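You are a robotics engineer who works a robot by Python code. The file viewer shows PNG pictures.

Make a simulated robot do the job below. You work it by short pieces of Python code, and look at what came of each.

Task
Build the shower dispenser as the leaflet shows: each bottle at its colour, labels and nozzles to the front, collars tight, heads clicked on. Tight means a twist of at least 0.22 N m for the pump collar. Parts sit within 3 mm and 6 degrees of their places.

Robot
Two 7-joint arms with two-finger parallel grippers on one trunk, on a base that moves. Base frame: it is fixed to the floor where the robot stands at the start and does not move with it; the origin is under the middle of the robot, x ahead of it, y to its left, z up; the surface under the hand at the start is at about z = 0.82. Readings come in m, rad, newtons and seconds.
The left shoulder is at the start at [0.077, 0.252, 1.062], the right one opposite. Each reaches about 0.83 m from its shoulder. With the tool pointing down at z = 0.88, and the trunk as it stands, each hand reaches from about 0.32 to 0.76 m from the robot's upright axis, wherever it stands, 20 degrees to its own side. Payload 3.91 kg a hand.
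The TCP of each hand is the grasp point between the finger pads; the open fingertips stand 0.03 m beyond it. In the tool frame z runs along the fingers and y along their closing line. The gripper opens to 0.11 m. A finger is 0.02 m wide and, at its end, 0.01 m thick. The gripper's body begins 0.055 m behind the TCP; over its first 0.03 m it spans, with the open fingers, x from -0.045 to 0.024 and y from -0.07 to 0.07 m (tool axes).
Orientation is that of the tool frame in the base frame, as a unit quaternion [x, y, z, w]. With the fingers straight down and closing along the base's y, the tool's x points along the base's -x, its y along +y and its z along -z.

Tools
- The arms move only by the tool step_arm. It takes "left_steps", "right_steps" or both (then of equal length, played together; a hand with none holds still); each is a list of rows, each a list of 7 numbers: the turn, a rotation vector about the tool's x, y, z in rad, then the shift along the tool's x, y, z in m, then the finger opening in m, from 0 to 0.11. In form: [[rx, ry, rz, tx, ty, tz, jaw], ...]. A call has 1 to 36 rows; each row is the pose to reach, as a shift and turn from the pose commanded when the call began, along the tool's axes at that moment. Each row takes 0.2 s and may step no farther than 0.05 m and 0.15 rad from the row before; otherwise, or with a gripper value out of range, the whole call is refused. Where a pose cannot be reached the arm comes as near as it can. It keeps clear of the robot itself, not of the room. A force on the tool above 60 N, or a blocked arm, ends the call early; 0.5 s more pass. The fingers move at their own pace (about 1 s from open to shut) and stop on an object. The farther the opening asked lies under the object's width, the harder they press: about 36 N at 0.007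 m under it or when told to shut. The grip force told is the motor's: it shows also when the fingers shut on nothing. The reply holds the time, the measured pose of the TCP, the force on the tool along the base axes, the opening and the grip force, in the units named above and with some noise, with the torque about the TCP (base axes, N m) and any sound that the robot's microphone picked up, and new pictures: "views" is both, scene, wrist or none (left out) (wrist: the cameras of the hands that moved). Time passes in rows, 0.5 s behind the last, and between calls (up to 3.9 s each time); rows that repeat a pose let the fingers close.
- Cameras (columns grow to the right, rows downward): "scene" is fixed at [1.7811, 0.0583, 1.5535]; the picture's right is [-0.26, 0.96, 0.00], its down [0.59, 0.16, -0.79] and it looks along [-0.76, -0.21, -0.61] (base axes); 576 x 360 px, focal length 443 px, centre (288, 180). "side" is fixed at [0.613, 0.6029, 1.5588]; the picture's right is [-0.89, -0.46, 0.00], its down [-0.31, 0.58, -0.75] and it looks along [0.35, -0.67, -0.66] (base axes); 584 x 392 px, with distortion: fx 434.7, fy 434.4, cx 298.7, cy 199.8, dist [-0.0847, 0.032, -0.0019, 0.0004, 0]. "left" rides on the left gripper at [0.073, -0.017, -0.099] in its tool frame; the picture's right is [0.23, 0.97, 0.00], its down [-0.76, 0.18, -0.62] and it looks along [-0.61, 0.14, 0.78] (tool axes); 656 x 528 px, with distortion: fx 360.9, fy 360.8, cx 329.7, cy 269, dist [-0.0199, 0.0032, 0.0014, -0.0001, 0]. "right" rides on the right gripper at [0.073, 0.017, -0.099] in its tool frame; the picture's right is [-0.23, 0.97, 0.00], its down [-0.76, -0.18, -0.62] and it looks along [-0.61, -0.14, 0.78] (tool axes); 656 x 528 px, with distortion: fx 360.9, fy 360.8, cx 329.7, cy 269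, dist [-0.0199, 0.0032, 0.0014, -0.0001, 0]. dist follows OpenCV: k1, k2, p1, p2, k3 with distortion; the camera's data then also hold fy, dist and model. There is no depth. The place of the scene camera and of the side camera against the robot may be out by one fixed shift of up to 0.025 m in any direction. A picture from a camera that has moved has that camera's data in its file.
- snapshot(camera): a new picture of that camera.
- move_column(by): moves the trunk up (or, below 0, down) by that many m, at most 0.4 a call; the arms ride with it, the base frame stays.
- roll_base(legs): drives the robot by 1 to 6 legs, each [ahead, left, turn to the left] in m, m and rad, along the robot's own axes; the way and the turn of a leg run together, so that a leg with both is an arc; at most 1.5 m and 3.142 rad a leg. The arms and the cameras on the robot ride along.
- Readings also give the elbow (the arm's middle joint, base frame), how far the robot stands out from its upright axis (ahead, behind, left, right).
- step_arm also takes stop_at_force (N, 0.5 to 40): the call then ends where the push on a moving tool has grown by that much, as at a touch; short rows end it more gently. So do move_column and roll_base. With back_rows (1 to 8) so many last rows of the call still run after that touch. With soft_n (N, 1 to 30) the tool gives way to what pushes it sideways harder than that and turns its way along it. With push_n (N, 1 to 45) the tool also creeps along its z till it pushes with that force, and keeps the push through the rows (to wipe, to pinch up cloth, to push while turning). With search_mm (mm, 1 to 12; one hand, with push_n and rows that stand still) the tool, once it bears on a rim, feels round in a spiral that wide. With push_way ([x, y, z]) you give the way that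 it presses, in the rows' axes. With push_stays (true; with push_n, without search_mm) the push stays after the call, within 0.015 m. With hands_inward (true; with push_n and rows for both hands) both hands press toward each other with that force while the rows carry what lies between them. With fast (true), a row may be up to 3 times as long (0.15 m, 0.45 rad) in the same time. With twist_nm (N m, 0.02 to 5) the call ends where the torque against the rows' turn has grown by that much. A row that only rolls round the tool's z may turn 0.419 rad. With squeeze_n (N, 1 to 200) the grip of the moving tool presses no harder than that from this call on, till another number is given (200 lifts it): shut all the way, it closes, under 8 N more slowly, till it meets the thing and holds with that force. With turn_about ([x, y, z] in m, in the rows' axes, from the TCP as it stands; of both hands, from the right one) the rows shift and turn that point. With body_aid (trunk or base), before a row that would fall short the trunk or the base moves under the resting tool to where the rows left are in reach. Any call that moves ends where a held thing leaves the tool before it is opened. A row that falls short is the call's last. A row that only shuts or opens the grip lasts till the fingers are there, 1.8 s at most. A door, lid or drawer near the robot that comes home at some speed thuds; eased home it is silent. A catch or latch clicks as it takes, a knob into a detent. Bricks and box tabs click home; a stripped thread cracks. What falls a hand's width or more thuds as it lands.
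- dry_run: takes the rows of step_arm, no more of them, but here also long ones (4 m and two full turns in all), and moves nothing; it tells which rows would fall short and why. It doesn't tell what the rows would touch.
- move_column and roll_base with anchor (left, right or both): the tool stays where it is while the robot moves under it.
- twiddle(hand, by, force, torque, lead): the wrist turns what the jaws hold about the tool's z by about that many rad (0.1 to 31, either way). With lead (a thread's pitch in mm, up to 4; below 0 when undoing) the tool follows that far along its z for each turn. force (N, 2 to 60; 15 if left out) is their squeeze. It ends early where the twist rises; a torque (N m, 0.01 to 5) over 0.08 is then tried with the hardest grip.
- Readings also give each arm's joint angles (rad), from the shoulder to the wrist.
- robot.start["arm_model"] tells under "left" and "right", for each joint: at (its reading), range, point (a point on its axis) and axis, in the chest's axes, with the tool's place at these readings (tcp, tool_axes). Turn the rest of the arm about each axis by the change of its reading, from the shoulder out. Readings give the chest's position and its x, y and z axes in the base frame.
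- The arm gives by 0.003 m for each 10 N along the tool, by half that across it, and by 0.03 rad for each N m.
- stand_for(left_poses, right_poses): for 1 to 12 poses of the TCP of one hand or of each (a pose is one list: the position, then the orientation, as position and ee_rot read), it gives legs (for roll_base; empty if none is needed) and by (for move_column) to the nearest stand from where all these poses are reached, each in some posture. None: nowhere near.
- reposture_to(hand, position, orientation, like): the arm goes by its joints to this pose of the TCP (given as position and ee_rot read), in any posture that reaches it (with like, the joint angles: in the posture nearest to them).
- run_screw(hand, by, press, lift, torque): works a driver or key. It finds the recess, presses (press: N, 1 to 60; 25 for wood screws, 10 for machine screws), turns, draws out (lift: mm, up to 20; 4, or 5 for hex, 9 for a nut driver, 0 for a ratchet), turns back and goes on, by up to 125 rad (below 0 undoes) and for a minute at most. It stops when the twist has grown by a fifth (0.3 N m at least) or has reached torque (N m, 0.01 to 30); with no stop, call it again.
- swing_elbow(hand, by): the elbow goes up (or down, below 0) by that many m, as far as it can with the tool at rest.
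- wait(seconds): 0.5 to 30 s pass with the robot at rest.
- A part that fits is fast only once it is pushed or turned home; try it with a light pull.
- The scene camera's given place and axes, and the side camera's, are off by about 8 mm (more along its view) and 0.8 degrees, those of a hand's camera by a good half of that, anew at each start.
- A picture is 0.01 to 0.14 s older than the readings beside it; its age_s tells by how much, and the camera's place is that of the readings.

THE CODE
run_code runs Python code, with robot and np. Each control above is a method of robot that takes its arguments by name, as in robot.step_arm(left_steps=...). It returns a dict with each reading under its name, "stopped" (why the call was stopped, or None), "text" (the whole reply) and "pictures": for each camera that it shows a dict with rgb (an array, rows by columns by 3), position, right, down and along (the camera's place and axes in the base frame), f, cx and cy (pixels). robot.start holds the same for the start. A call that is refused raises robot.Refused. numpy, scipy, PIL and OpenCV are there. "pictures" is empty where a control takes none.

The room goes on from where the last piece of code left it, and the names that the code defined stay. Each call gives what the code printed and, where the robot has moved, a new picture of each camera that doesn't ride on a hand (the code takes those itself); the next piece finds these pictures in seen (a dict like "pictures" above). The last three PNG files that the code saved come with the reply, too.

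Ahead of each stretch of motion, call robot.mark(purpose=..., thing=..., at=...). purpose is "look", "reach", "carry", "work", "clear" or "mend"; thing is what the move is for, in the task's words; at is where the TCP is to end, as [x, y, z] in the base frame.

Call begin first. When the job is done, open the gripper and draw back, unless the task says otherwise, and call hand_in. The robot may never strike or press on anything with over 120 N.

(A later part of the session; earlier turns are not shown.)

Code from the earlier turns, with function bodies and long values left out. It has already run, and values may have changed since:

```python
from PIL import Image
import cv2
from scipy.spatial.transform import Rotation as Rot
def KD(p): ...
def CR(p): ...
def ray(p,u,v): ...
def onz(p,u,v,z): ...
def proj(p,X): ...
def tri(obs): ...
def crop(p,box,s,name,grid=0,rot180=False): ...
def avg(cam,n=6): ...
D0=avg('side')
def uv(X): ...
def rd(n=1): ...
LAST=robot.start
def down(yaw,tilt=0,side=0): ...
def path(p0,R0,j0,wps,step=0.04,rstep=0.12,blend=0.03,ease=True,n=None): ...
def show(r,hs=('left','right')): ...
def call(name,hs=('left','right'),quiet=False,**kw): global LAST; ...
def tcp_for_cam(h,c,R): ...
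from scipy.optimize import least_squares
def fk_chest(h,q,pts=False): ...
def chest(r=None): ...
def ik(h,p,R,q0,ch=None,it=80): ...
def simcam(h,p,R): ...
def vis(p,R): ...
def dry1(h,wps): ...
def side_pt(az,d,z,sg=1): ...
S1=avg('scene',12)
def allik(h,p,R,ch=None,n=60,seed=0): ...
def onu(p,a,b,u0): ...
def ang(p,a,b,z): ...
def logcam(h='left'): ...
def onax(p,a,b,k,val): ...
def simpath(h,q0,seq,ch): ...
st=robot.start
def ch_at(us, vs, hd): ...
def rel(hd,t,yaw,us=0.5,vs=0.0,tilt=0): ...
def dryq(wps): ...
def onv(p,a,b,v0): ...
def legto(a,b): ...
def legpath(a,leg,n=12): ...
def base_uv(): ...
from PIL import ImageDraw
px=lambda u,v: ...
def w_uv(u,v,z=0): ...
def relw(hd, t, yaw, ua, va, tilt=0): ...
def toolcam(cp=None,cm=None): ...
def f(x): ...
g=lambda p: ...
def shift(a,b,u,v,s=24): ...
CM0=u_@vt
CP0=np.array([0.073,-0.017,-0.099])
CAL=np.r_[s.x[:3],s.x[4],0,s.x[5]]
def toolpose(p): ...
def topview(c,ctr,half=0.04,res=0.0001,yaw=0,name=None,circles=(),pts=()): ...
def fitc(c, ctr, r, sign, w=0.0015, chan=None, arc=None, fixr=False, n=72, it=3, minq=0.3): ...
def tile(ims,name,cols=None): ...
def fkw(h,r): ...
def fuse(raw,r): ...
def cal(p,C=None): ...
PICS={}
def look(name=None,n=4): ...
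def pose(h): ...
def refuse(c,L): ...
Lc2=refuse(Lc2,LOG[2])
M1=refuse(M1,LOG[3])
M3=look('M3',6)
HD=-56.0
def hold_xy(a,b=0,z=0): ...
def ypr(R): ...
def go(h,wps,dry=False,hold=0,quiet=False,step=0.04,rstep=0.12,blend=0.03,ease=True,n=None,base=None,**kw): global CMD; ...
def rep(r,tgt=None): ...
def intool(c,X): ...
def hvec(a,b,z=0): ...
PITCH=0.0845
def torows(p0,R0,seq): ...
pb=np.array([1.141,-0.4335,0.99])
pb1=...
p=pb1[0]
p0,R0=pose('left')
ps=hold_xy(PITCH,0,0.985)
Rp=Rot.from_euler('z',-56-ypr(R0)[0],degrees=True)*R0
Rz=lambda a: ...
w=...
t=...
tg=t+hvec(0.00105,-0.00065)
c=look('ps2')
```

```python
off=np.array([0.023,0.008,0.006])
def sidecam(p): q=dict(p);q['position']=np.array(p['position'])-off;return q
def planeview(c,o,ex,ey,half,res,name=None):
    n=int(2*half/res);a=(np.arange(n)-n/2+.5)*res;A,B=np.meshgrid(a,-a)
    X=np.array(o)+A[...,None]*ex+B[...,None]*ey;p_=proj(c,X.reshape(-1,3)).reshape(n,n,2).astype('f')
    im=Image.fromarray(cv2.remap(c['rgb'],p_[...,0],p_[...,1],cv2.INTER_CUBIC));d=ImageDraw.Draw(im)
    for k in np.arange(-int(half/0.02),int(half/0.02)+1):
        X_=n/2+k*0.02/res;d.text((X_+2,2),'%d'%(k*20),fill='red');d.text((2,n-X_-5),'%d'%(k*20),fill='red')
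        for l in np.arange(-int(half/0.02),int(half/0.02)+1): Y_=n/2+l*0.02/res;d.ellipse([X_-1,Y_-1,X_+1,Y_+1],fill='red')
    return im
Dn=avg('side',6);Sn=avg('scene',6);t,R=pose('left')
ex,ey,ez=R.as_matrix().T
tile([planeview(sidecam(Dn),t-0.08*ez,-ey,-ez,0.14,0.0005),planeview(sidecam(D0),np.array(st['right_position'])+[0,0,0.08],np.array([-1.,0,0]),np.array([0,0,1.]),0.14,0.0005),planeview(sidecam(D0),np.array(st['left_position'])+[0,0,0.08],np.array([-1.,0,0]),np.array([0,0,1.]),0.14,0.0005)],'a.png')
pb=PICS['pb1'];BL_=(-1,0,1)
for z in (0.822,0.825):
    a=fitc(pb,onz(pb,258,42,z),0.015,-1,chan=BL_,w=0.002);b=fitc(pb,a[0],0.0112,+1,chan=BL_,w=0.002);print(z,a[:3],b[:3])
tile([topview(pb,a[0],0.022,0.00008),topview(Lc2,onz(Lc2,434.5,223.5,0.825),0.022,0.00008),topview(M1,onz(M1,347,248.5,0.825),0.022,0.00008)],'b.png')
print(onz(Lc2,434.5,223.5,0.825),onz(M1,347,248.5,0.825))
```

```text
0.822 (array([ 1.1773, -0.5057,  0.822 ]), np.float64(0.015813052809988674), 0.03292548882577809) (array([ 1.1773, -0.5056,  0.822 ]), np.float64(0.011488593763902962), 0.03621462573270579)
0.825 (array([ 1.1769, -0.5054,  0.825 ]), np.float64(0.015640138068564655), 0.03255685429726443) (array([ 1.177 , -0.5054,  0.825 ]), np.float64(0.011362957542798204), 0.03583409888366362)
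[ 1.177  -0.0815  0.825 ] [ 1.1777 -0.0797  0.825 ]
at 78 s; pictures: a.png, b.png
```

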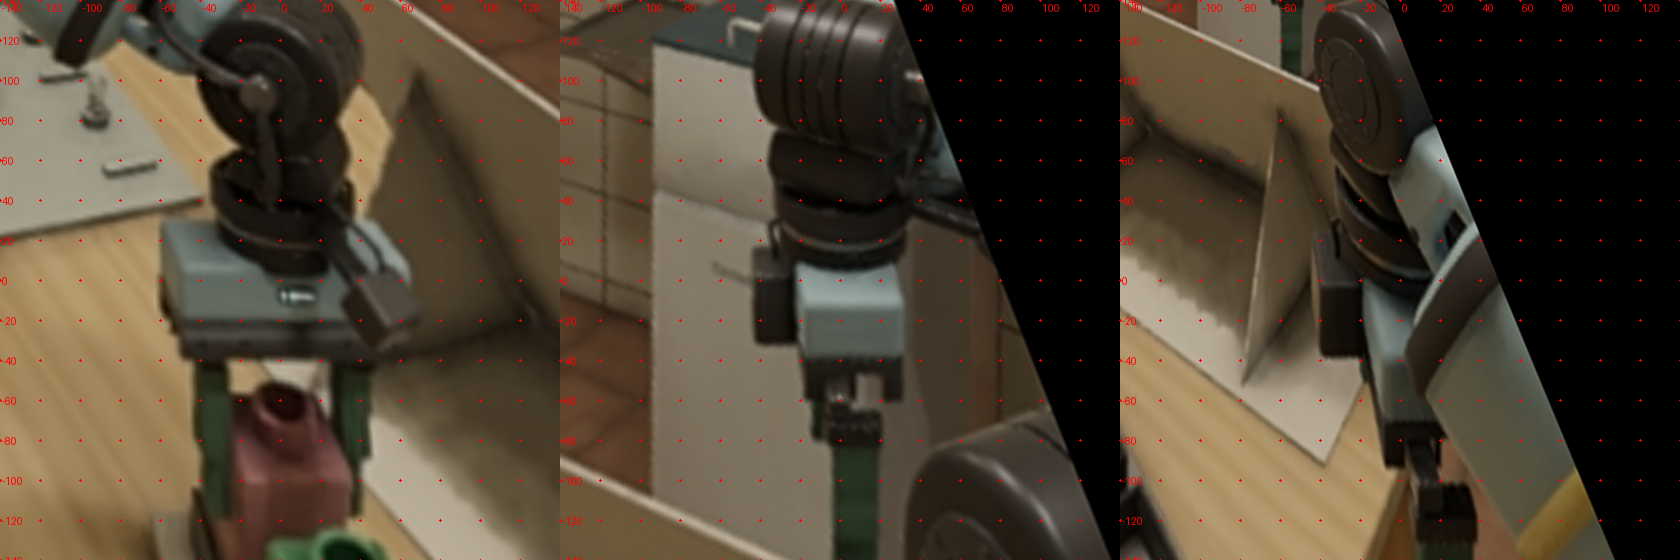

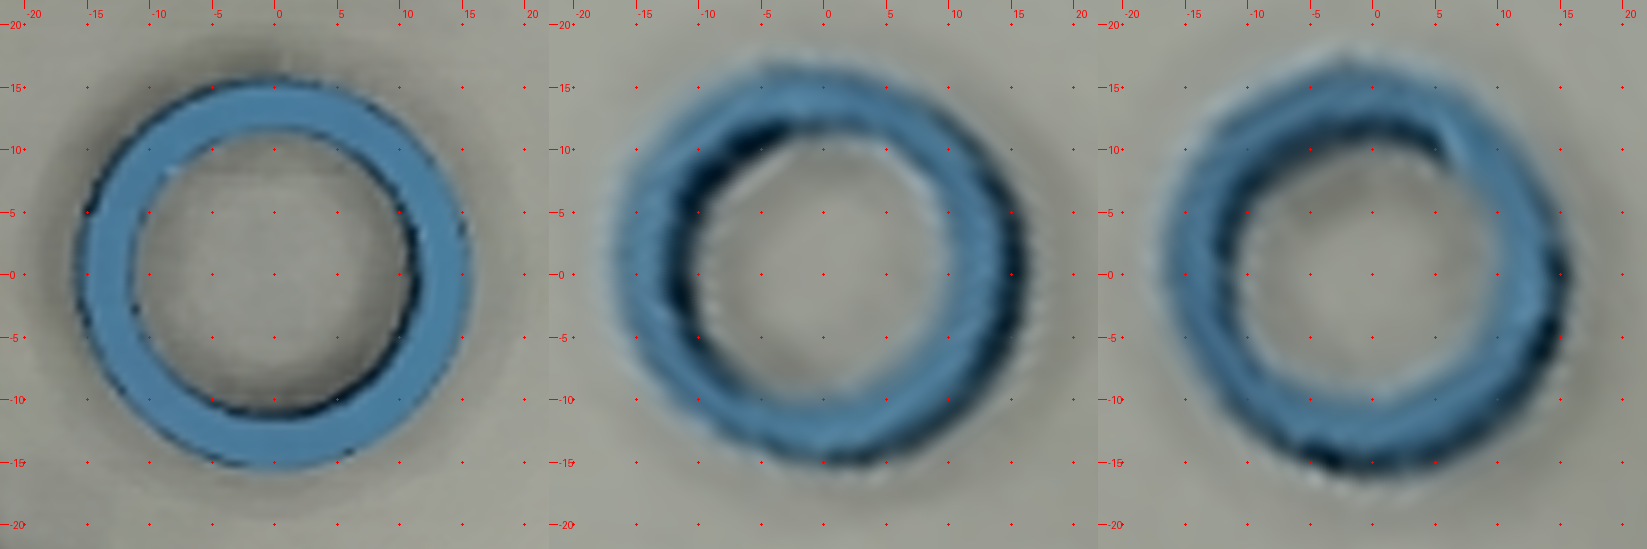

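```python
p0,R0=pose('left')
robot.mark(purpose='clear',thing='pink bottle',at=list(p0+[0,0,0.08]))
r=go('left',[(None,None,0.08)],quiet=True)
rc=np.array([1.1775,-0.0805,0.825])
w=[(p0+[0,0,0.1],R0,0.08),(w_uv(0.45,0.49,1.03),down(30),0.06),([rc[0],rc[1],1.02],down(105),0.046),([rc[0],rc[1],0.882],None,None)]
if go('left',w,dry=True,rstep=0.14):
    robot.mark(purpose='reach',thing='blue ring',at=[rc[0],rc[1],0.852])
    r=go('left',w,rstep=0.14)
    c=look('rc1');a=fitc(c,rc,0.0155,-1,chan=BL_,w=0.003);b=fitc(c,a[0],0.0114,+1,chan=BL_,w=0.002);print(a[:3],b[:3])
    tile([Image.fromarray(c['rgb']),topview(c,a[0],0.025,0.00008,yaw=105,circles=[a[:2],b[:2]])],'a.png')
```

```text
t 84.5 stop: None | pose [ 1.1786 -0.08    0.8815] [105.08  -0.01   0.17] F [-0.5, 0.4, -0.1] T [0.01, -0.02, 0.02] w 0.0469 g 0.1 q [-0.827, 0.579, 1.063, 2.356, -1.997, 1.588, 1.763] elb [ 1.48 -0.03  1.08]
   err mm [ 1.1  0.5 -0.5] deg [-0.03  0.17  0.08] | fk-cmd [0.3 0.8 0.4] [-0.03  0.23  0.08] | read-fk [ 1.  -0.1 -1.4] [ 0.01 -0.07 -0.09] chest [1.2886, 0.438, 1.1962]
   + left joints allow a turn about the tool's z of [4.887, -1.396]
(array([ 1.1786, -0.0774,  0.825 ]), np.float64(0.015999801916210723), 0.10382965640619649) (array([ 1.1785, -0.0772,  0.825 ]), np.float64(0.011554719169894196), 0.0574789009083216)
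at 85 s; pictures: scene, side, a.png
```

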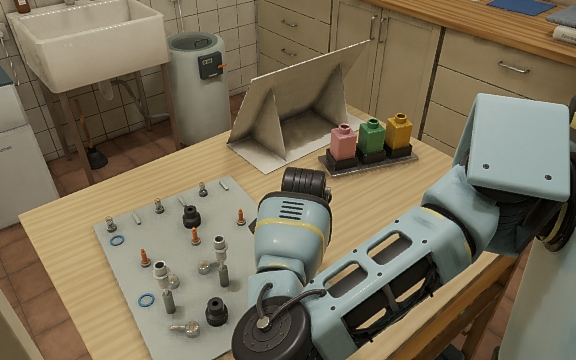

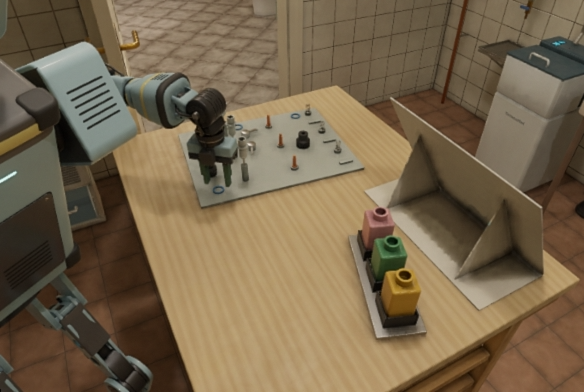

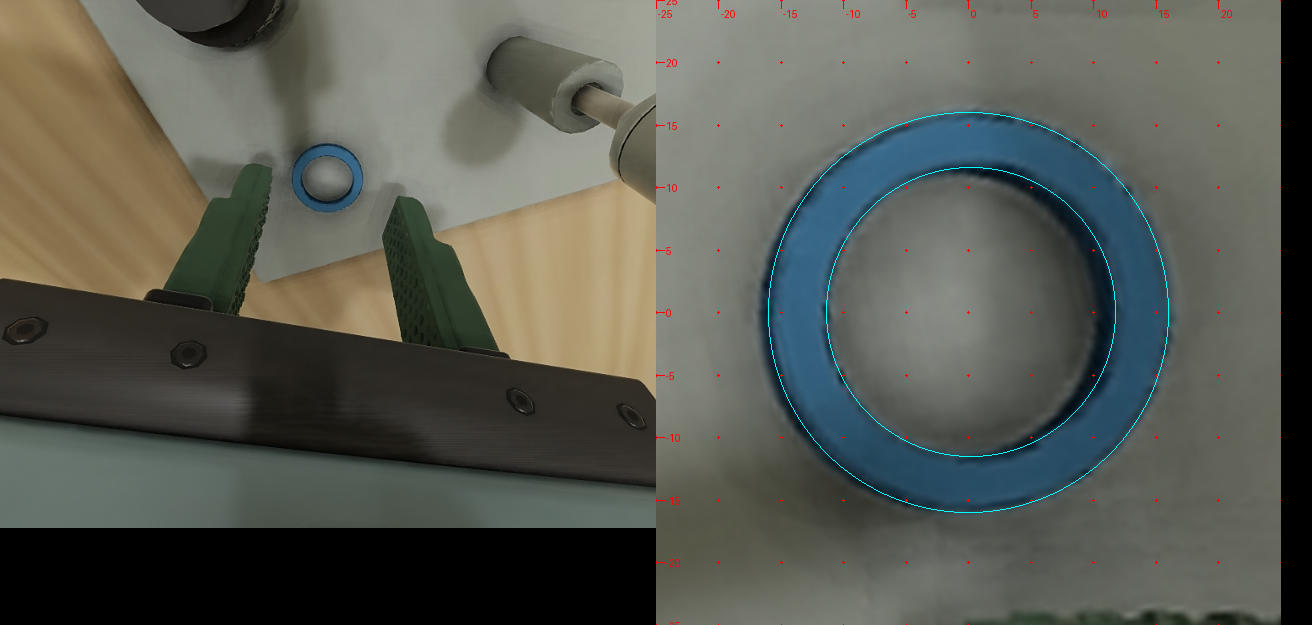

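```python
CMD=None
r=go('left',[([1.1788,-0.0784,0.866],down(105),0.044),([1.1788,-0.0784,0.846],None,None)],step=0.004,blend=0.002,stop_at_force=2.5)
c=look('rc2');CMD=None
for z in(0.824,0.826,0.828):
    a=fitc(c,[1.1786,-0.078,z],0.0155,-1,chan=BL_,w=0.002);b=fitc(c,a[0],0.0114,+1,chan=BL_,w=0.002);print(a[:3],b[:3],intool(c,a[0]))
tile([Image.fromarray(c['rgb']),topview(c,a[0],0.025,0.00008,yaw=105,circles=[a[:2],b[:2]])],'a.png')
```

```text
t 86.8 stop: stopped in row 9 (left hand): the force on the tool changed by as much as was asked; the commanded pose now lies on the row's line, as far along as the tool got | pose [ 1.1777 -0.0788  0.8592] [105.08   0.     0.12] F [-0.5, 0.1, -0.1] T [0.0, -0.01, 0.0] w 0.0445 g 0.2 q [-0.824, 0.586, 0.979, 2.323, -2.053, 1.525, 1.766] elb [ 1.48 -0.03  1.08]
   err mm [-1.1 -0.4 13.2] deg [-0.04  0.12  0.08] | fk-cmd [-1.8 -0.1 13. ] [-0.01  0.13  0.09] | read-fk [ 0.6 -0.3  0.6] [-0.01  0.03 -0.06] chest [1.2888, 0.438, 1.1964]
   + left joints allow a turn about the tool's z of [4.887, -1.571]
   + stopped in row 9 (left hand) the force on the tool changed by as much as was asked; the commanded pose now lies on the row's line, as far along as the tool got
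(array([ 1.1779, -0.0759,  0.824 ]), np.float64(0.016269484797469362), 0.11303788225251743) (array([ 1.1779, -0.0758,  0.824 ]), np.float64(0.011789985824080763), 0.0654633767349852) [-0.0027 -0.001   0.0352]
(array([ 1.1784, -0.0769,  0.826 ]), np.float64(0.016020104907245095), 0.10697636706752389) (array([ 1.1784, -0.0767,  0.826 ]), np.float64(0.01160716292388299), 0.06444844847743048) [-0.0017 -0.0013  0.0332]
(array([ 1.1789, -0.0778,  0.828 ]), np.float64(0.015768465551283778), 0.10468601319420581) (array([ 1.1789, -0.0777,  0.828 ]), np.float64(0.011424344218228511), 0.06342876111650395) [-0.0006 -0.0015  0.0312]
at 87 s; pictures: scene, side, a.png
```

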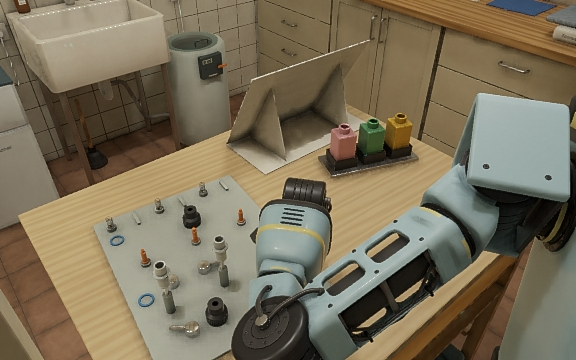

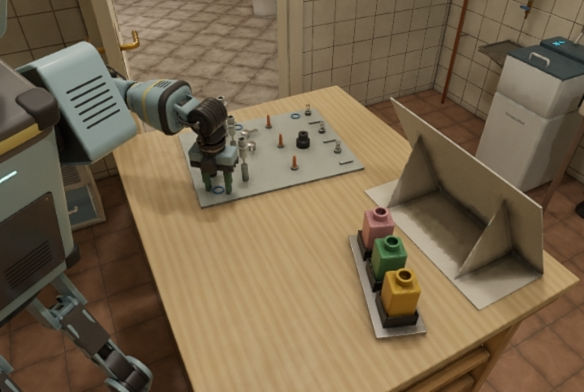

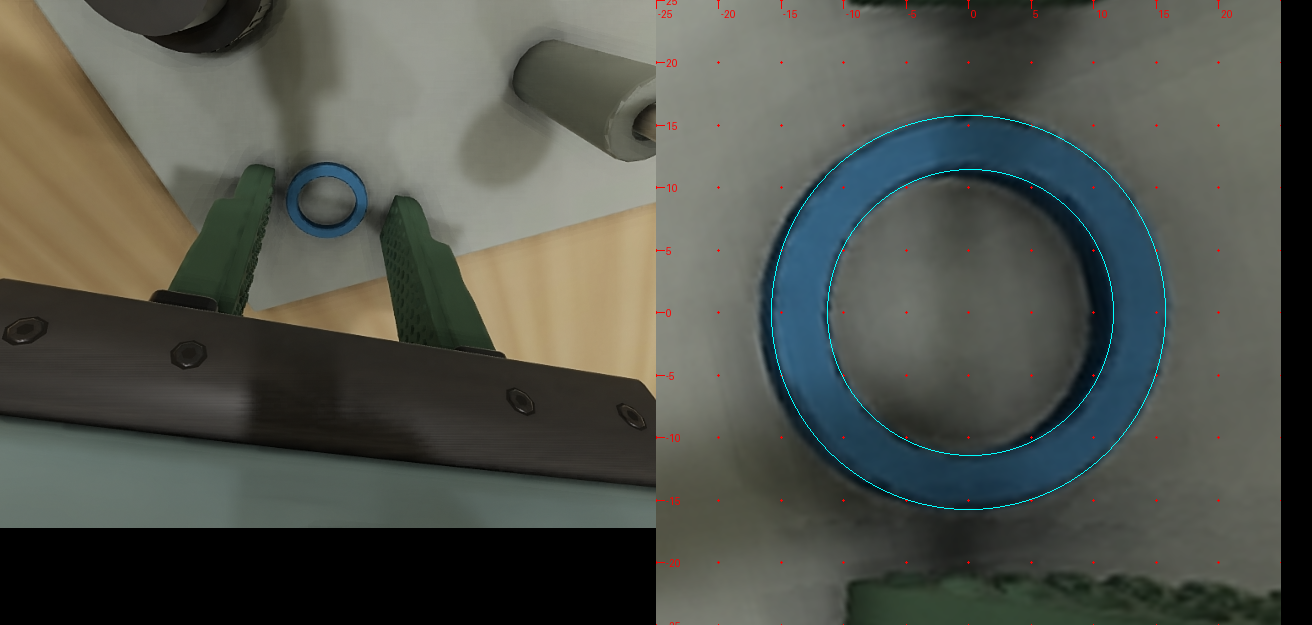

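```python
def cr(p,box,s,grid=5):
    crop(p,box,s,'tmp.jpg',grid);return Image.open('tmp.jpg').copy()
y1=PICS['yb1']
tile([cr(y1,(200,145,240,215),9),cr(y1,(412,195,452,265),9),cr(c,(250,155,290,225),9),cr(c,(370,185,410,255),9)],'a.png')
print(y1['w'],c['w'],M3['w'])
crop(c,(220,130,440,280),6,'b.png',10)
```

```text
0.0798 0.0445 0.1104
at 87 s; pictures: a.png, b.png
```

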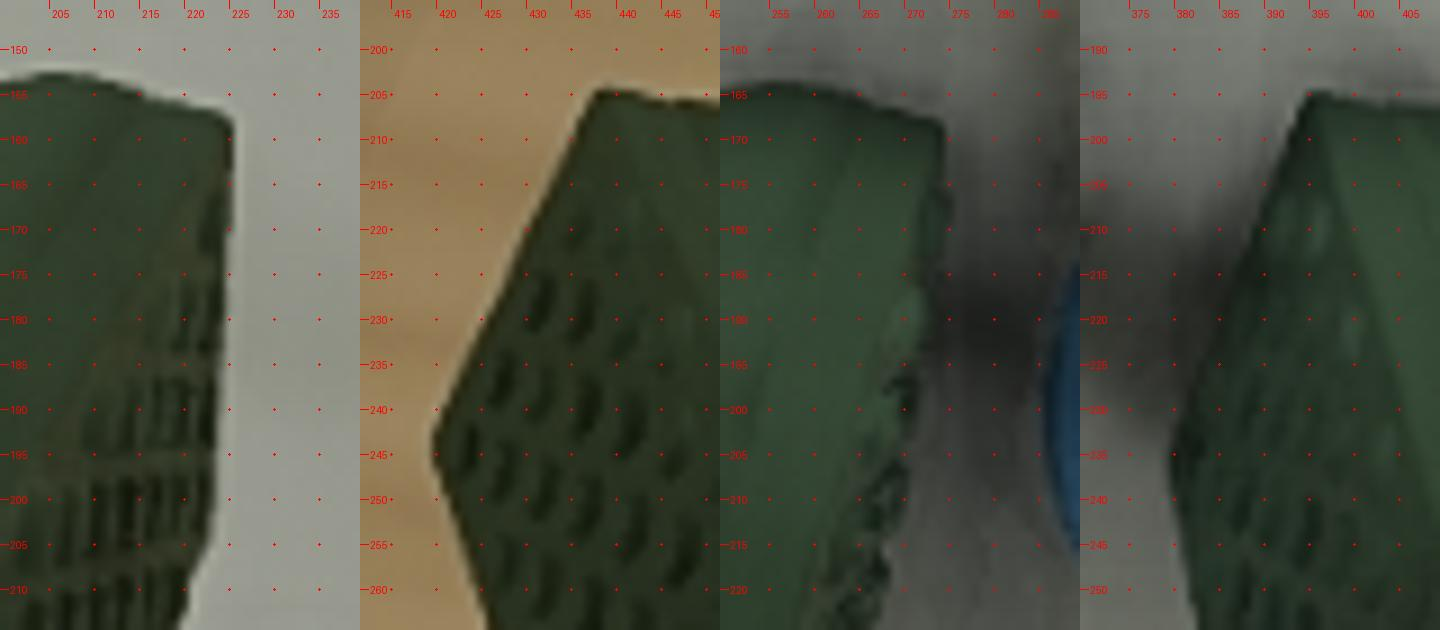

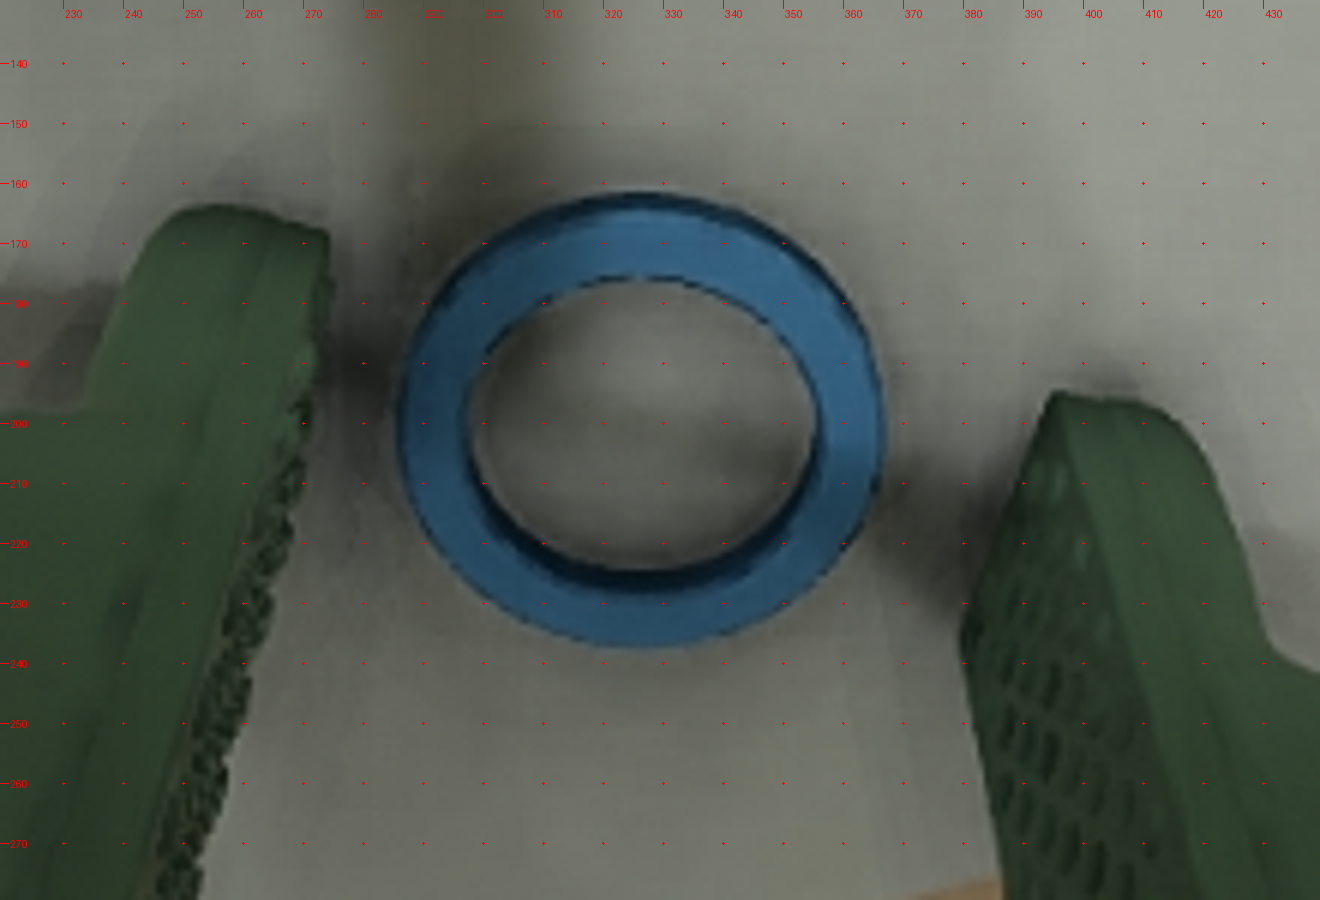

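```python
TIPS=[(0.1104,-1,1,182.3,148),(0.1104,-1,-1,183.2,197.5),(0.1104,1,1,473.2,211.8),(0.1104,1,-1,452.3,250),
(0.0798,-1,1,225.5,157.7),(0.0798,-1,-1,223.2,204),(0.0798,1,1,437.7,204.3),(0.0798,1,-1,419.2,244),
(0.0445,-1,1,274.5,168.2),(0.0445,1,1,395,194.5),(0.0445,1,-1,379.3,235)]
def ftip(x):
    cc=toolcam(CP0+x[:3],CM0@Rot.from_rotvec(x[3:6]).as_matrix())
    X=[[sx*x[6],sy*(w_+x[7])/2,0.03] for w_,sy,sx,_,_ in TIPS]
    return (proj(cc,X)-np.array([t_[3:] for t_ in TIPS])).ravel()
s=least_squares(lambda x:np.r_[ftip(x)/0.35,x[3:6]/0.006],np.r_[CAL,0.0096,0]);print(s.x*1000,s.fun.round(1))
print(CAL*1000)
```

```text
[-6.5692  1.2584  2.7861  0.0827  1.3461  0.8294  9.7116  2.1345] [-0.2  1.3 -0.2 -2.6  0.2 -0.1 -0.   0.9  0.8  0.1 -0.4  1.3 -0.1 -1.3 -0.4 -1.2 -0.1 -0.   0.1 -0.1  0.3  1.7  0.   0.2  0.1]
[-7.9939  0.8158  5.169   4.6516  0.      1.95  ]
at 87 s; pictures: none, as the robot has not moved
```

```python
CAL=s.x[:6].copy()
for k in PICS: PICS[k]=cal(PICS[k])
M1,M3,Lc2=PICS['M1'],PICS['M3'],PICS['Lc2']
r=go('left',[(None,None,0.0)],squeeze_n=12)
c=look('rc3')
def ringfit(c,ctr):
    a=fitc(c,ctr,0.0155,-1,chan=BL_,w=0.003);b=fitc(c,a[0],0.0115,+1,chan=BL_,w=0.0015);return (a[0]+b[0])/2,a[1],b[1]
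for z in(0.830,0.832):
    a=ringfit(c,[*c['tcp'][:2],z]);print(a,intool(c,a[0]))
crop(c,(220,130,440,280),5,'b.png',10)
```

```text
t 88.2 stop: None | pose [ 1.1776 -0.0785  0.8593] [105.05  -0.01   0.14] F [0.9, 0.2, -0.2] T [0.02, -0.04, 0.0] w 0.0298 g 10.3 q [-0.824, 0.586, 0.979, 2.325, -2.053, 1.525, 1.766] elb [ 1.48 -0.03  1.08]
   err mm [-0.1  0.2  0.1] deg [ 0.01  0.01 -0.03] | fk-cmd [-1.1  0.8  0.1] [ 0.03  0.06 -0.1 ] | read-fk [ 1.1 -0.7  0.3] [-0.01 -0.02  0.04] chest [1.2887, 0.4379, 1.1965]
   + left_mean force [0.14, 0.06, 0.3]
   + left joints allow a turn about the tool's z of [4.887, -1.571]
(array([ 1.177 , -0.0779,  0.83  ]), np.float64(0.01597453994707491), np.float64(0.01166662659489801)) [-0.0007  0.0004  0.0293]
(array([ 1.1775, -0.0789,  0.832 ]), np.float64(0.015723169580361702), np.float64(0.011478877790441844)) [0.0003 0.0001 0.0273]
at 88 s; pictures: scene, side, b.png
```

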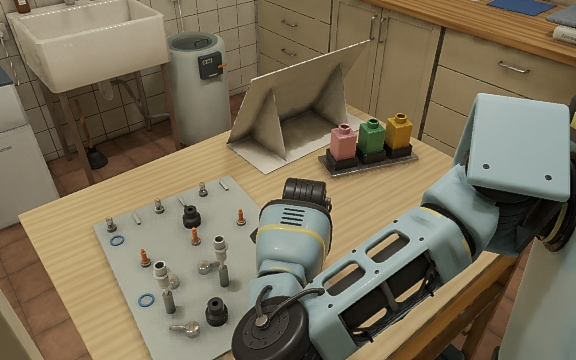

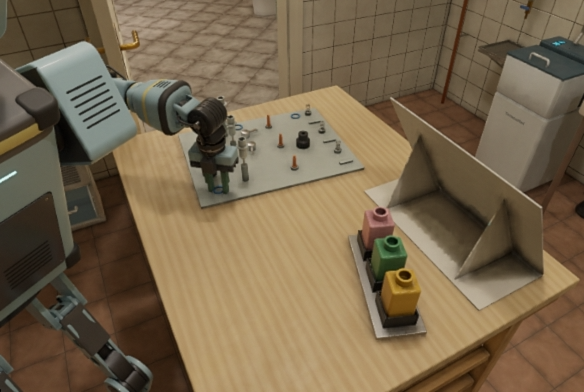

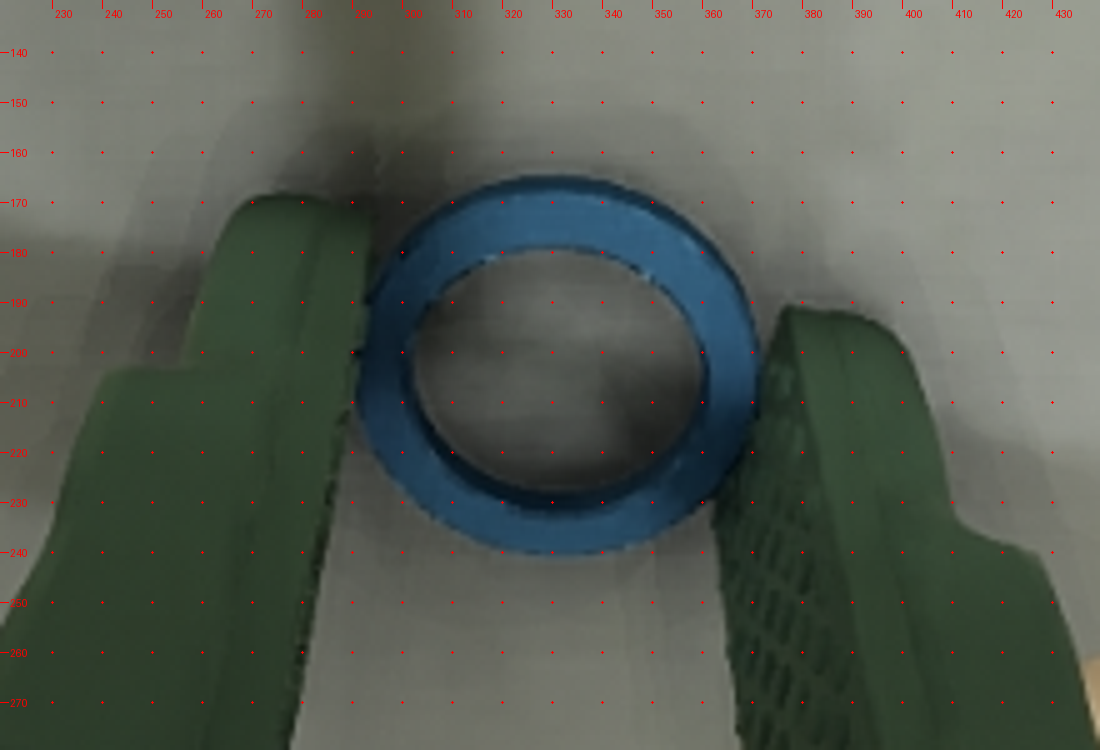

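```python
NECK={'y':np.array([0.6525,0.0705,0.948]),'g':np.array([0.7003,0.0002,0.948]),'p':np.array([0.7475,-0.0695,0.948])}
p0,R0=pose('left');n_=NECK['y']
w=[([p0[0],p0[1],0.99],R0,None),(w_uv(0.42,0.52,1.03),down(80),None),([n_[0]+0.02,n_[1]-0.003,1.02],down(47),None),([n_[0],n_[1],0.998],down(45),None)]
if go('left',w,dry=True):
    robot.mark(purpose='carry',thing='blue ring',at=[n_[0],n_[1],0.978])
    r=go('left',w)
    c=look('ry1');a=ringfit(c,c['tcp']+c['R'].apply([0,0,0.027]));print(a,intool(c,a[0]))
    tile([Image.fromarray(c['rgb']),topview(c,n_,0.03,0.0001,yaw=45,circles=[(n_,0.0155),(n_,0.0115)])],'a.png')
```

```text
t 92.5 stop: None | pose [0.6534 0.0712 0.9961] [44.76 -0.22 -0.15] F [0.5, 0.0, 0.0] T [0.0, -0.02, -0.01] w 0.0299 g 10.3 q [-1.035, 2.548, 1.126, 0.78, -1.22, 1.429, 0.97] elb [0.96 0.04 1.22]
   err mm [ 0.9  0.7 -1.9] deg [ 0.05 -0.27 -0.24] | fk-cmd [ 0.9  1.3 -0.5] [ 0.08 -0.24 -0.31] | read-fk [-0.9  0.3 -1.4] [0.02 0.04 0.05] chest [1.2898, 0.4378, 1.1944]
   + left joints allow a turn about the tool's z of [4.014, -1.92]
(array([0.6526, 0.0705, 0.9691]), np.float64(0.016130780376496998), np.float64(0.010704609279287795)) [0.0012 0.0001 0.027 ]
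at 93 s; pictures: scene, side, a.png
```

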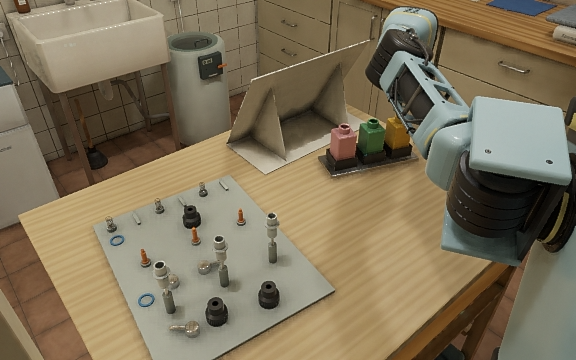

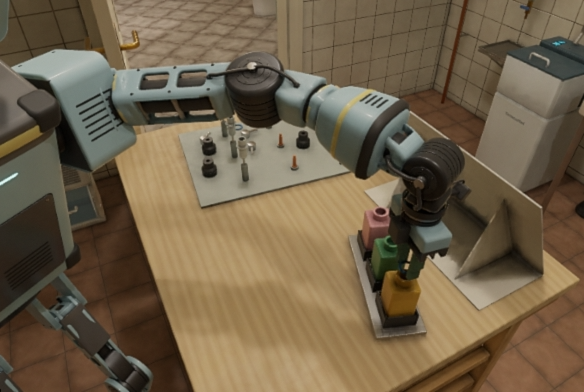

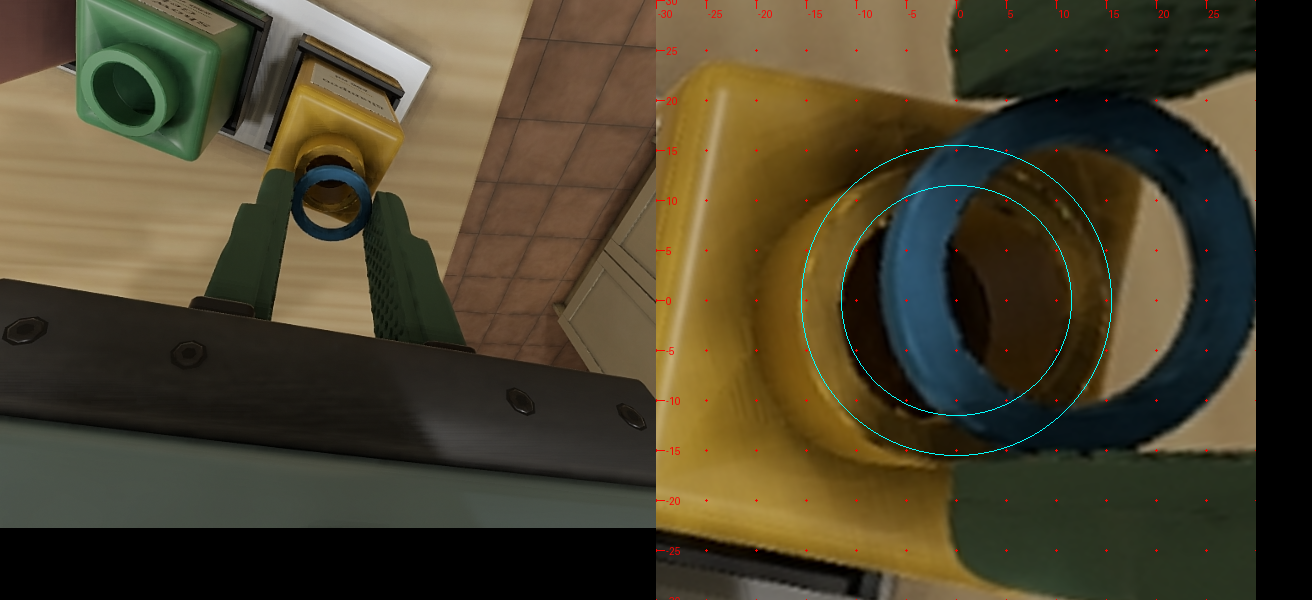

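```python
a=fitc(c,n_,0.0114,+1,w=0.002,arc=(45+135,45+250),fixr=True);print(a[:3])
for z in (0.945,0.948,0.951):
    g_=fitc(c,[*NECK['g'][:2],z],0.0155,-1,w=0.002);g2=fitc(c,g_[0],0.0114,+1,w=0.0015);print(g_[:3],g2[:3])
NECK['y']=a[0]
RT=np.array([0.0003,0.0001,0.030]);Rr=down(45)
tg=a[0]-Rr.apply(RT)
r=go('left',[(tg+[0,0,0.006],Rr,None),(tg-[0,0,0.005],None,None)],step=0.003,blend=0.002,stop_at_force=2)
c=look('ry2');CMD=None;rt=c['tcp']+c['R'].apply([0.0003,0.0001,0.030])
tile([topview(c,rt,0.03,0.0001,yaw=45,circles=[(rt,0.0155),(rt,0.0115)]),cr(c,(270,130,400,260),5,10)],'a.png')
```

```text
(array([0.6532, 0.0695, 0.948 ]), 0.0114, 0.10168789001446278)
(array([ 0.7019, -0.0004,  0.945 ]), np.float64(0.015319806764232157), 0.10370947063158449) (array([ 0.7015, -0.0004,  0.945 ]), np.float64(0.011359213763331577), 0.061062677124299955)
(array([ 0.7001, -0.0001,  0.948 ]), np.float64(0.01500281357443452), 0.09867322399422646) (array([ 0.6997, -0.0001,  0.948 ]), np.float64(0.011128175773708856), 0.05988875754699575)
(array([0.6984, 0.0001, 0.951 ]), np.float64(0.014696805715750508), 0.10070592096993354) (array([0.698 , 0.0002, 0.951 ]), np.float64(0.01089713967841107), 0.058726358467426146)
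t 94.8 stop: stopped in row 9 (left hand): the force on the tool changed by as much as was asked; the commanded pose now lies on the row's line, as far along as the tool got | pose [0.6512 0.0695 0.9778] [45.23  0.12  0.01] F [-0.5, 0.1, -0.3] T [-0.01, 0.02, 0.02] w 0.0299 g 10.4 q [-1.094, 2.543, 1.18, 0.77, -1.269, 1.408, 0.977] elb [0.96 0.04 1.21]
   err mm [-2.3 -0.2  4.8] deg [-0.07  0.09  0.23] | fk-cmd [-1.8  0.9  3.6] [ 0.07 -0.14 -0.1 ] | read-fk [ 0.1  0.1 -0.5] [-0.16 -0.05  0.11] chest [1.2886, 0.4378, 1.1956]
   + left joints allow a turn about the tool's z of [4.014, -1.92]
   + stopped in row 9 (left hand) the force on the tool changed by as much as was asked; the commanded pose now lies on the row's line, as far along as the tool got
at 95 s; pictures: scene, side, a.png
```

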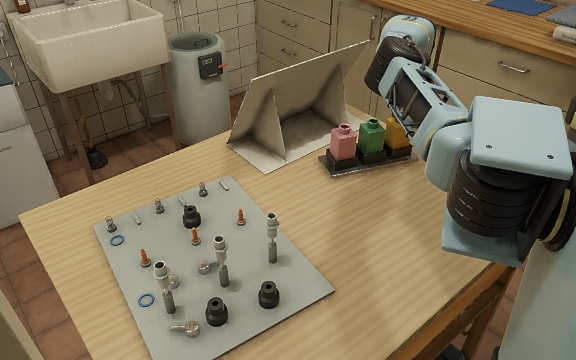

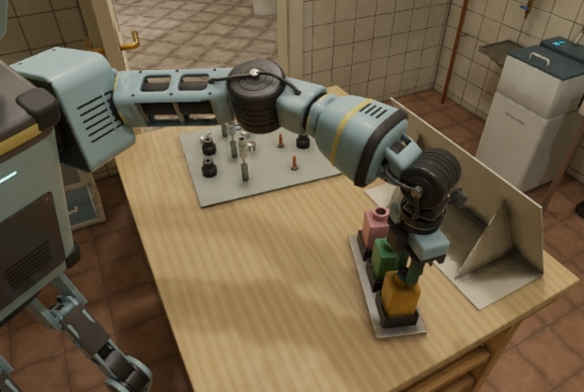

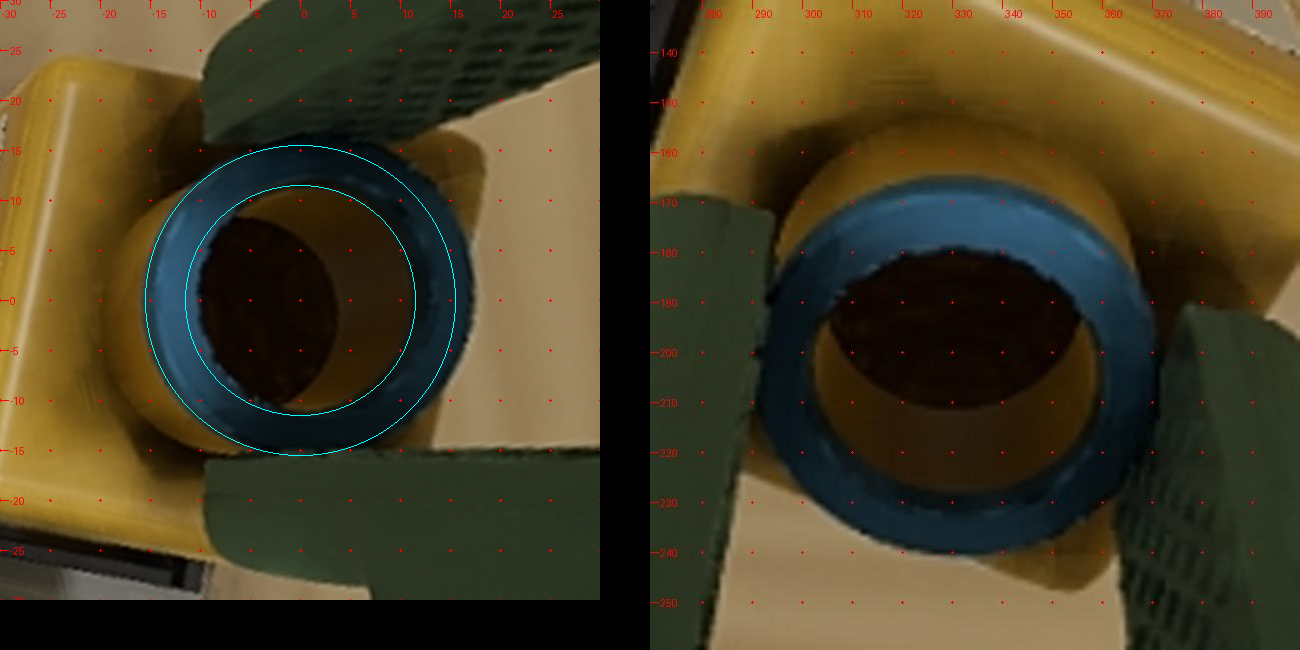

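```python
c1=PICS['ry1']
for k in (c1,c):
    g_=fitc(k,NECK['g'],0.0150,-1,w=0.003);g2=fitc(k,g_[0],0.0111,+1,w=0.0015);print(g_[:3],g2[:3])
print('ring',rt,'neck',NECK['y'])
z=0.931
tile([topview(c1,[*NECK['y'][:2],z],0.035,0.0001,yaw=34,circles=[(NECK['y'],0.015)]),topview(c,[*rt[:2],z],0.035,0.0001,yaw=34,circles=[(rt,0.015)])],'a.png')
```

```text
(array([ 0.7001, -0.0001,  0.948 ]), np.float64(0.01501310131531499), 0.10423229612695727) (array([ 0.6997, -0.0001,  0.948 ]), np.float64(0.011128176968367064), 0.05990131448264154)
(array([0.6989, 0.0001, 0.948 ]), np.float64(0.015008816207188044), 0.06470662971165553) (array([0.6985, 0.0001, 0.948 ]), np.float64(0.01112112511144884), 0.03310440739191095)
ring [0.6509 0.0693 0.9478] neck [0.6532 0.0695 0.948 ]
at 95 s; pictures: a.png
```

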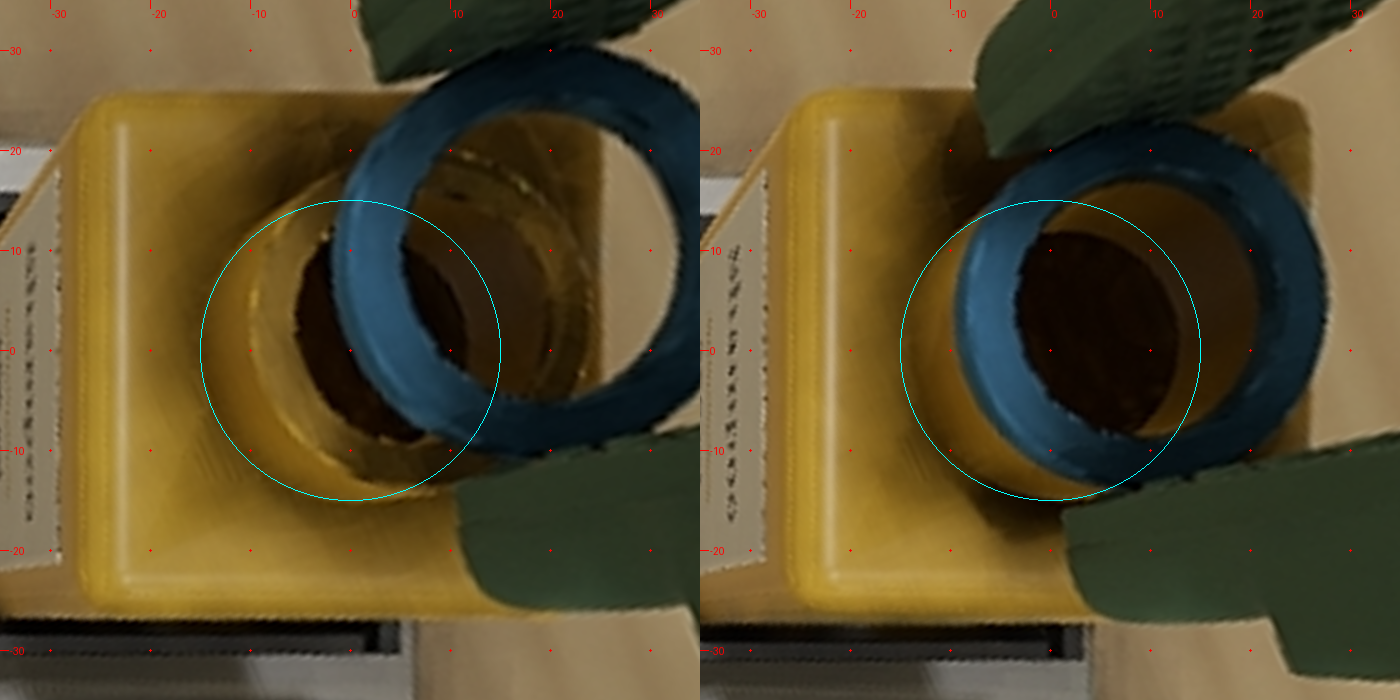

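```python
p0,R0=pose('left')
r=go('left',[(p0+[0.0009,0.0004,0.0],None,None)])
c=look('ry3');rt=c['tcp']+c['R'].apply([0.0003,0.0001,0.030])
g_=fitc(c,NECK['g'],0.0150,-1,w=0.003);print(g_[:3],rt,'rel',rt-g_[0],'wanted',NECK['y']-[0.7001,-0.0001,0.948])
tile([topview(c,[*rt[:2],z],0.035,0.0001,yaw=34,circles=[(rt,0.015)])],'a.png')
```

```text
t 95.3 stop: None | pose [0.6532 0.0698 0.9775] [45.24  0.12 -0.04] F [0.9, 0.4, 0.0] T [0.01, -0.01, 0.04] w 0.0299 g 10.1 q [-1.091, 2.536, 1.178, 0.789, -1.271, 1.405, 0.988] elb [0.96 0.04 1.21]
   err mm [ 1.1 -0.1 -0.3] deg [-0.04 -0.03  0.01] | fk-cmd [ 0.3  0.5 -0.1] [ 0.07 -0.03 -0.06] | read-fk [ 0.9 -0.7 -0.3] [-0.15 -0.    0.12] chest [1.2886, 0.4377, 1.1956]
   + left joints allow a turn about the tool's z of [4.014, -1.92]
(array([ 0.6987, -0.0003,  0.948 ]), np.float64(0.015176171391246137), 0.22355657633208945) [0.6529 0.0696 0.9475] rel [-0.0458  0.0698 -0.0005] wanted [-0.0469  0.0696  0.    ]
at 95 s; pictures: scene, side, a.png
```

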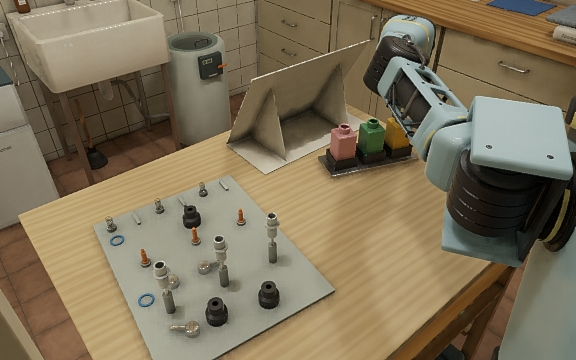

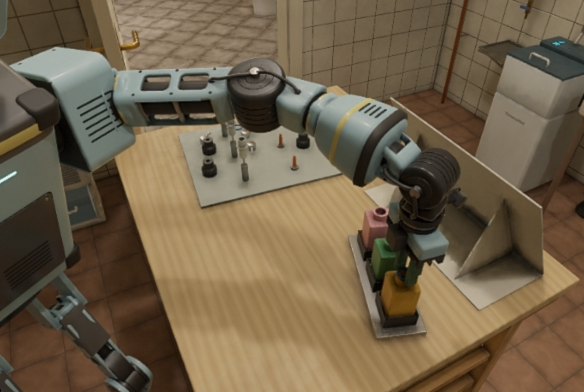

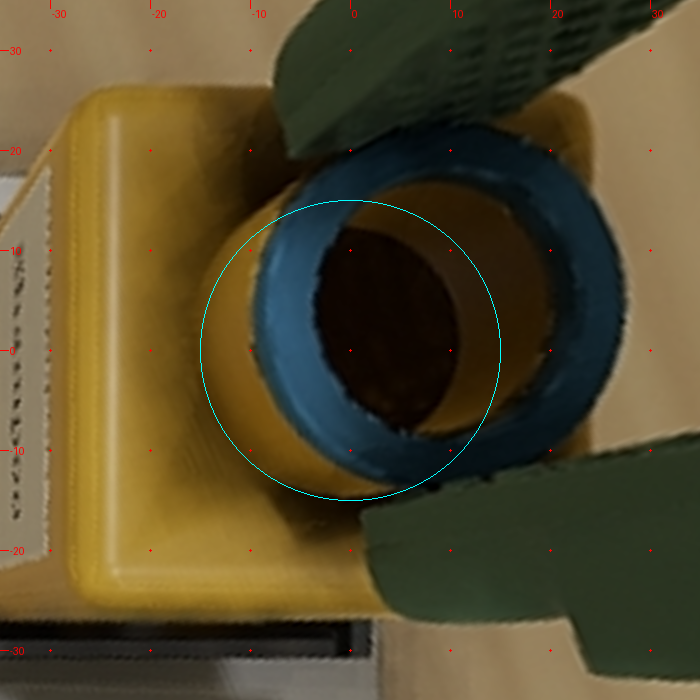

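```python
p0,R0=pose('left')
robot.mark(purpose='clear',thing='blue ring',at=list(p0+[0,0,0.04]))
r=go('left',[(None,None,0.044)],quiet=True)
c=look('ry4');tile([topview(c,[*rt[:2],z],0.035,0.0001,yaw=34,circles=[(rt,0.015)])],'a.png')
PB,GB,YB=PICS['pb1'],PICS['gb1'],PICS['yb1']
O={'body1':[(M3,256.5,246.5),(M1,423.5,288),(Lc2,552,267),(YB,303,314)],'body2':[(M1,393.5,185.5),(Lc2,583,145.5),(YB,46,263)],'col1':[(M1,320.3,217),(Lc2,437.5,180.5),(YB,212,293),(M3,177.5,211.5)],'col2':[(M3,93.7,130.6),(M1,301,121),(Lc2,462.5,66.5)],'col3':[(M1,611,85.5),(PB,409.5,263)],'pistC':[(M3,371,103.5),(M1,537.5,199.5),(GB,157.5,85)],'pistB':[(M1,535,91),(PB,331.5,307.5)],'headC':[(M3,199,48.5),(M1,429,96),(Lc2,584,71),(YB,110,63)],'headA':[(M1,276.5,59),(M3,54,85)],'springB':[(GB,418.5,109),(PB,549,231)]}
PP={}
for n,o in O.items():
    X,e=tri(o);PP[n]=X;print(n,X,uv(X),e)
PP['body3']=onz(M1,345.5,16,PP['body2'][2]);print('body3',PP['body3'],uv(PP['body3']))
print('fixed body3-ringB',np.array([1.3385,-0.295])-onz(S1,146,299.5,0.8345)[:2], 'ringC check',np.array([1.1648,-0.1431])-onz(S1,300.3,280,0.8345)[:2],PP['body1'][:2]-[1.1775,-0.0789])
```

```text
body1 [ 1.141  -0.1521  0.9569] [0.6282 0.4944] [0.0002, 0.0004, 0.0009, 0.0008]
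body2 [ 1.2278 -0.2287  0.9571] [0.7431 0.481 ] [0.0006, 0.001, 0.0005]
col1 [ 1.2424 -0.1284  0.8692] [0.698  0.5718] [0.0007, 0.0018, 0.0023, 0.0008]
col2 [ 1.3058 -0.213   0.87  ] [0.7983 0.5384] [0.0012, 0.0003, 0.0015]
col3 [ 1.0797 -0.369   0.8741] [0.7015 0.2813] [0.0005, 0.0005]
pistC [ 1.0486 -0.2576  0.8723] [0.6125 0.3551] [0.0012, 0.0009, 0.0006]
pistB [ 1.1349 -0.3337  0.8735] [0.7267 0.3417] [0.0005, 0.0005]
headC [ 1.2049 -0.2839  0.8432] [0.7558 0.4226] [0.0007, 0.0003, 0.0009, 0.0004]
headA [ 1.3469 -0.2433  0.8416] [0.8493 0.537 ] [0.0005, 0.0005]
springB [ 0.976  -0.3856  0.863 ] [0.6258 0.2085] [0.0001, 0.0001]
body3 [ 1.3146 -0.3059  0.9571] [0.8585 0.4672]
fixed body3-ringB [0.0083 0.0587] ringC check [-0.0387 -0.0703] [-0.0365 -0.0732]
at 96 s; pictures: scene, side, a.png
```

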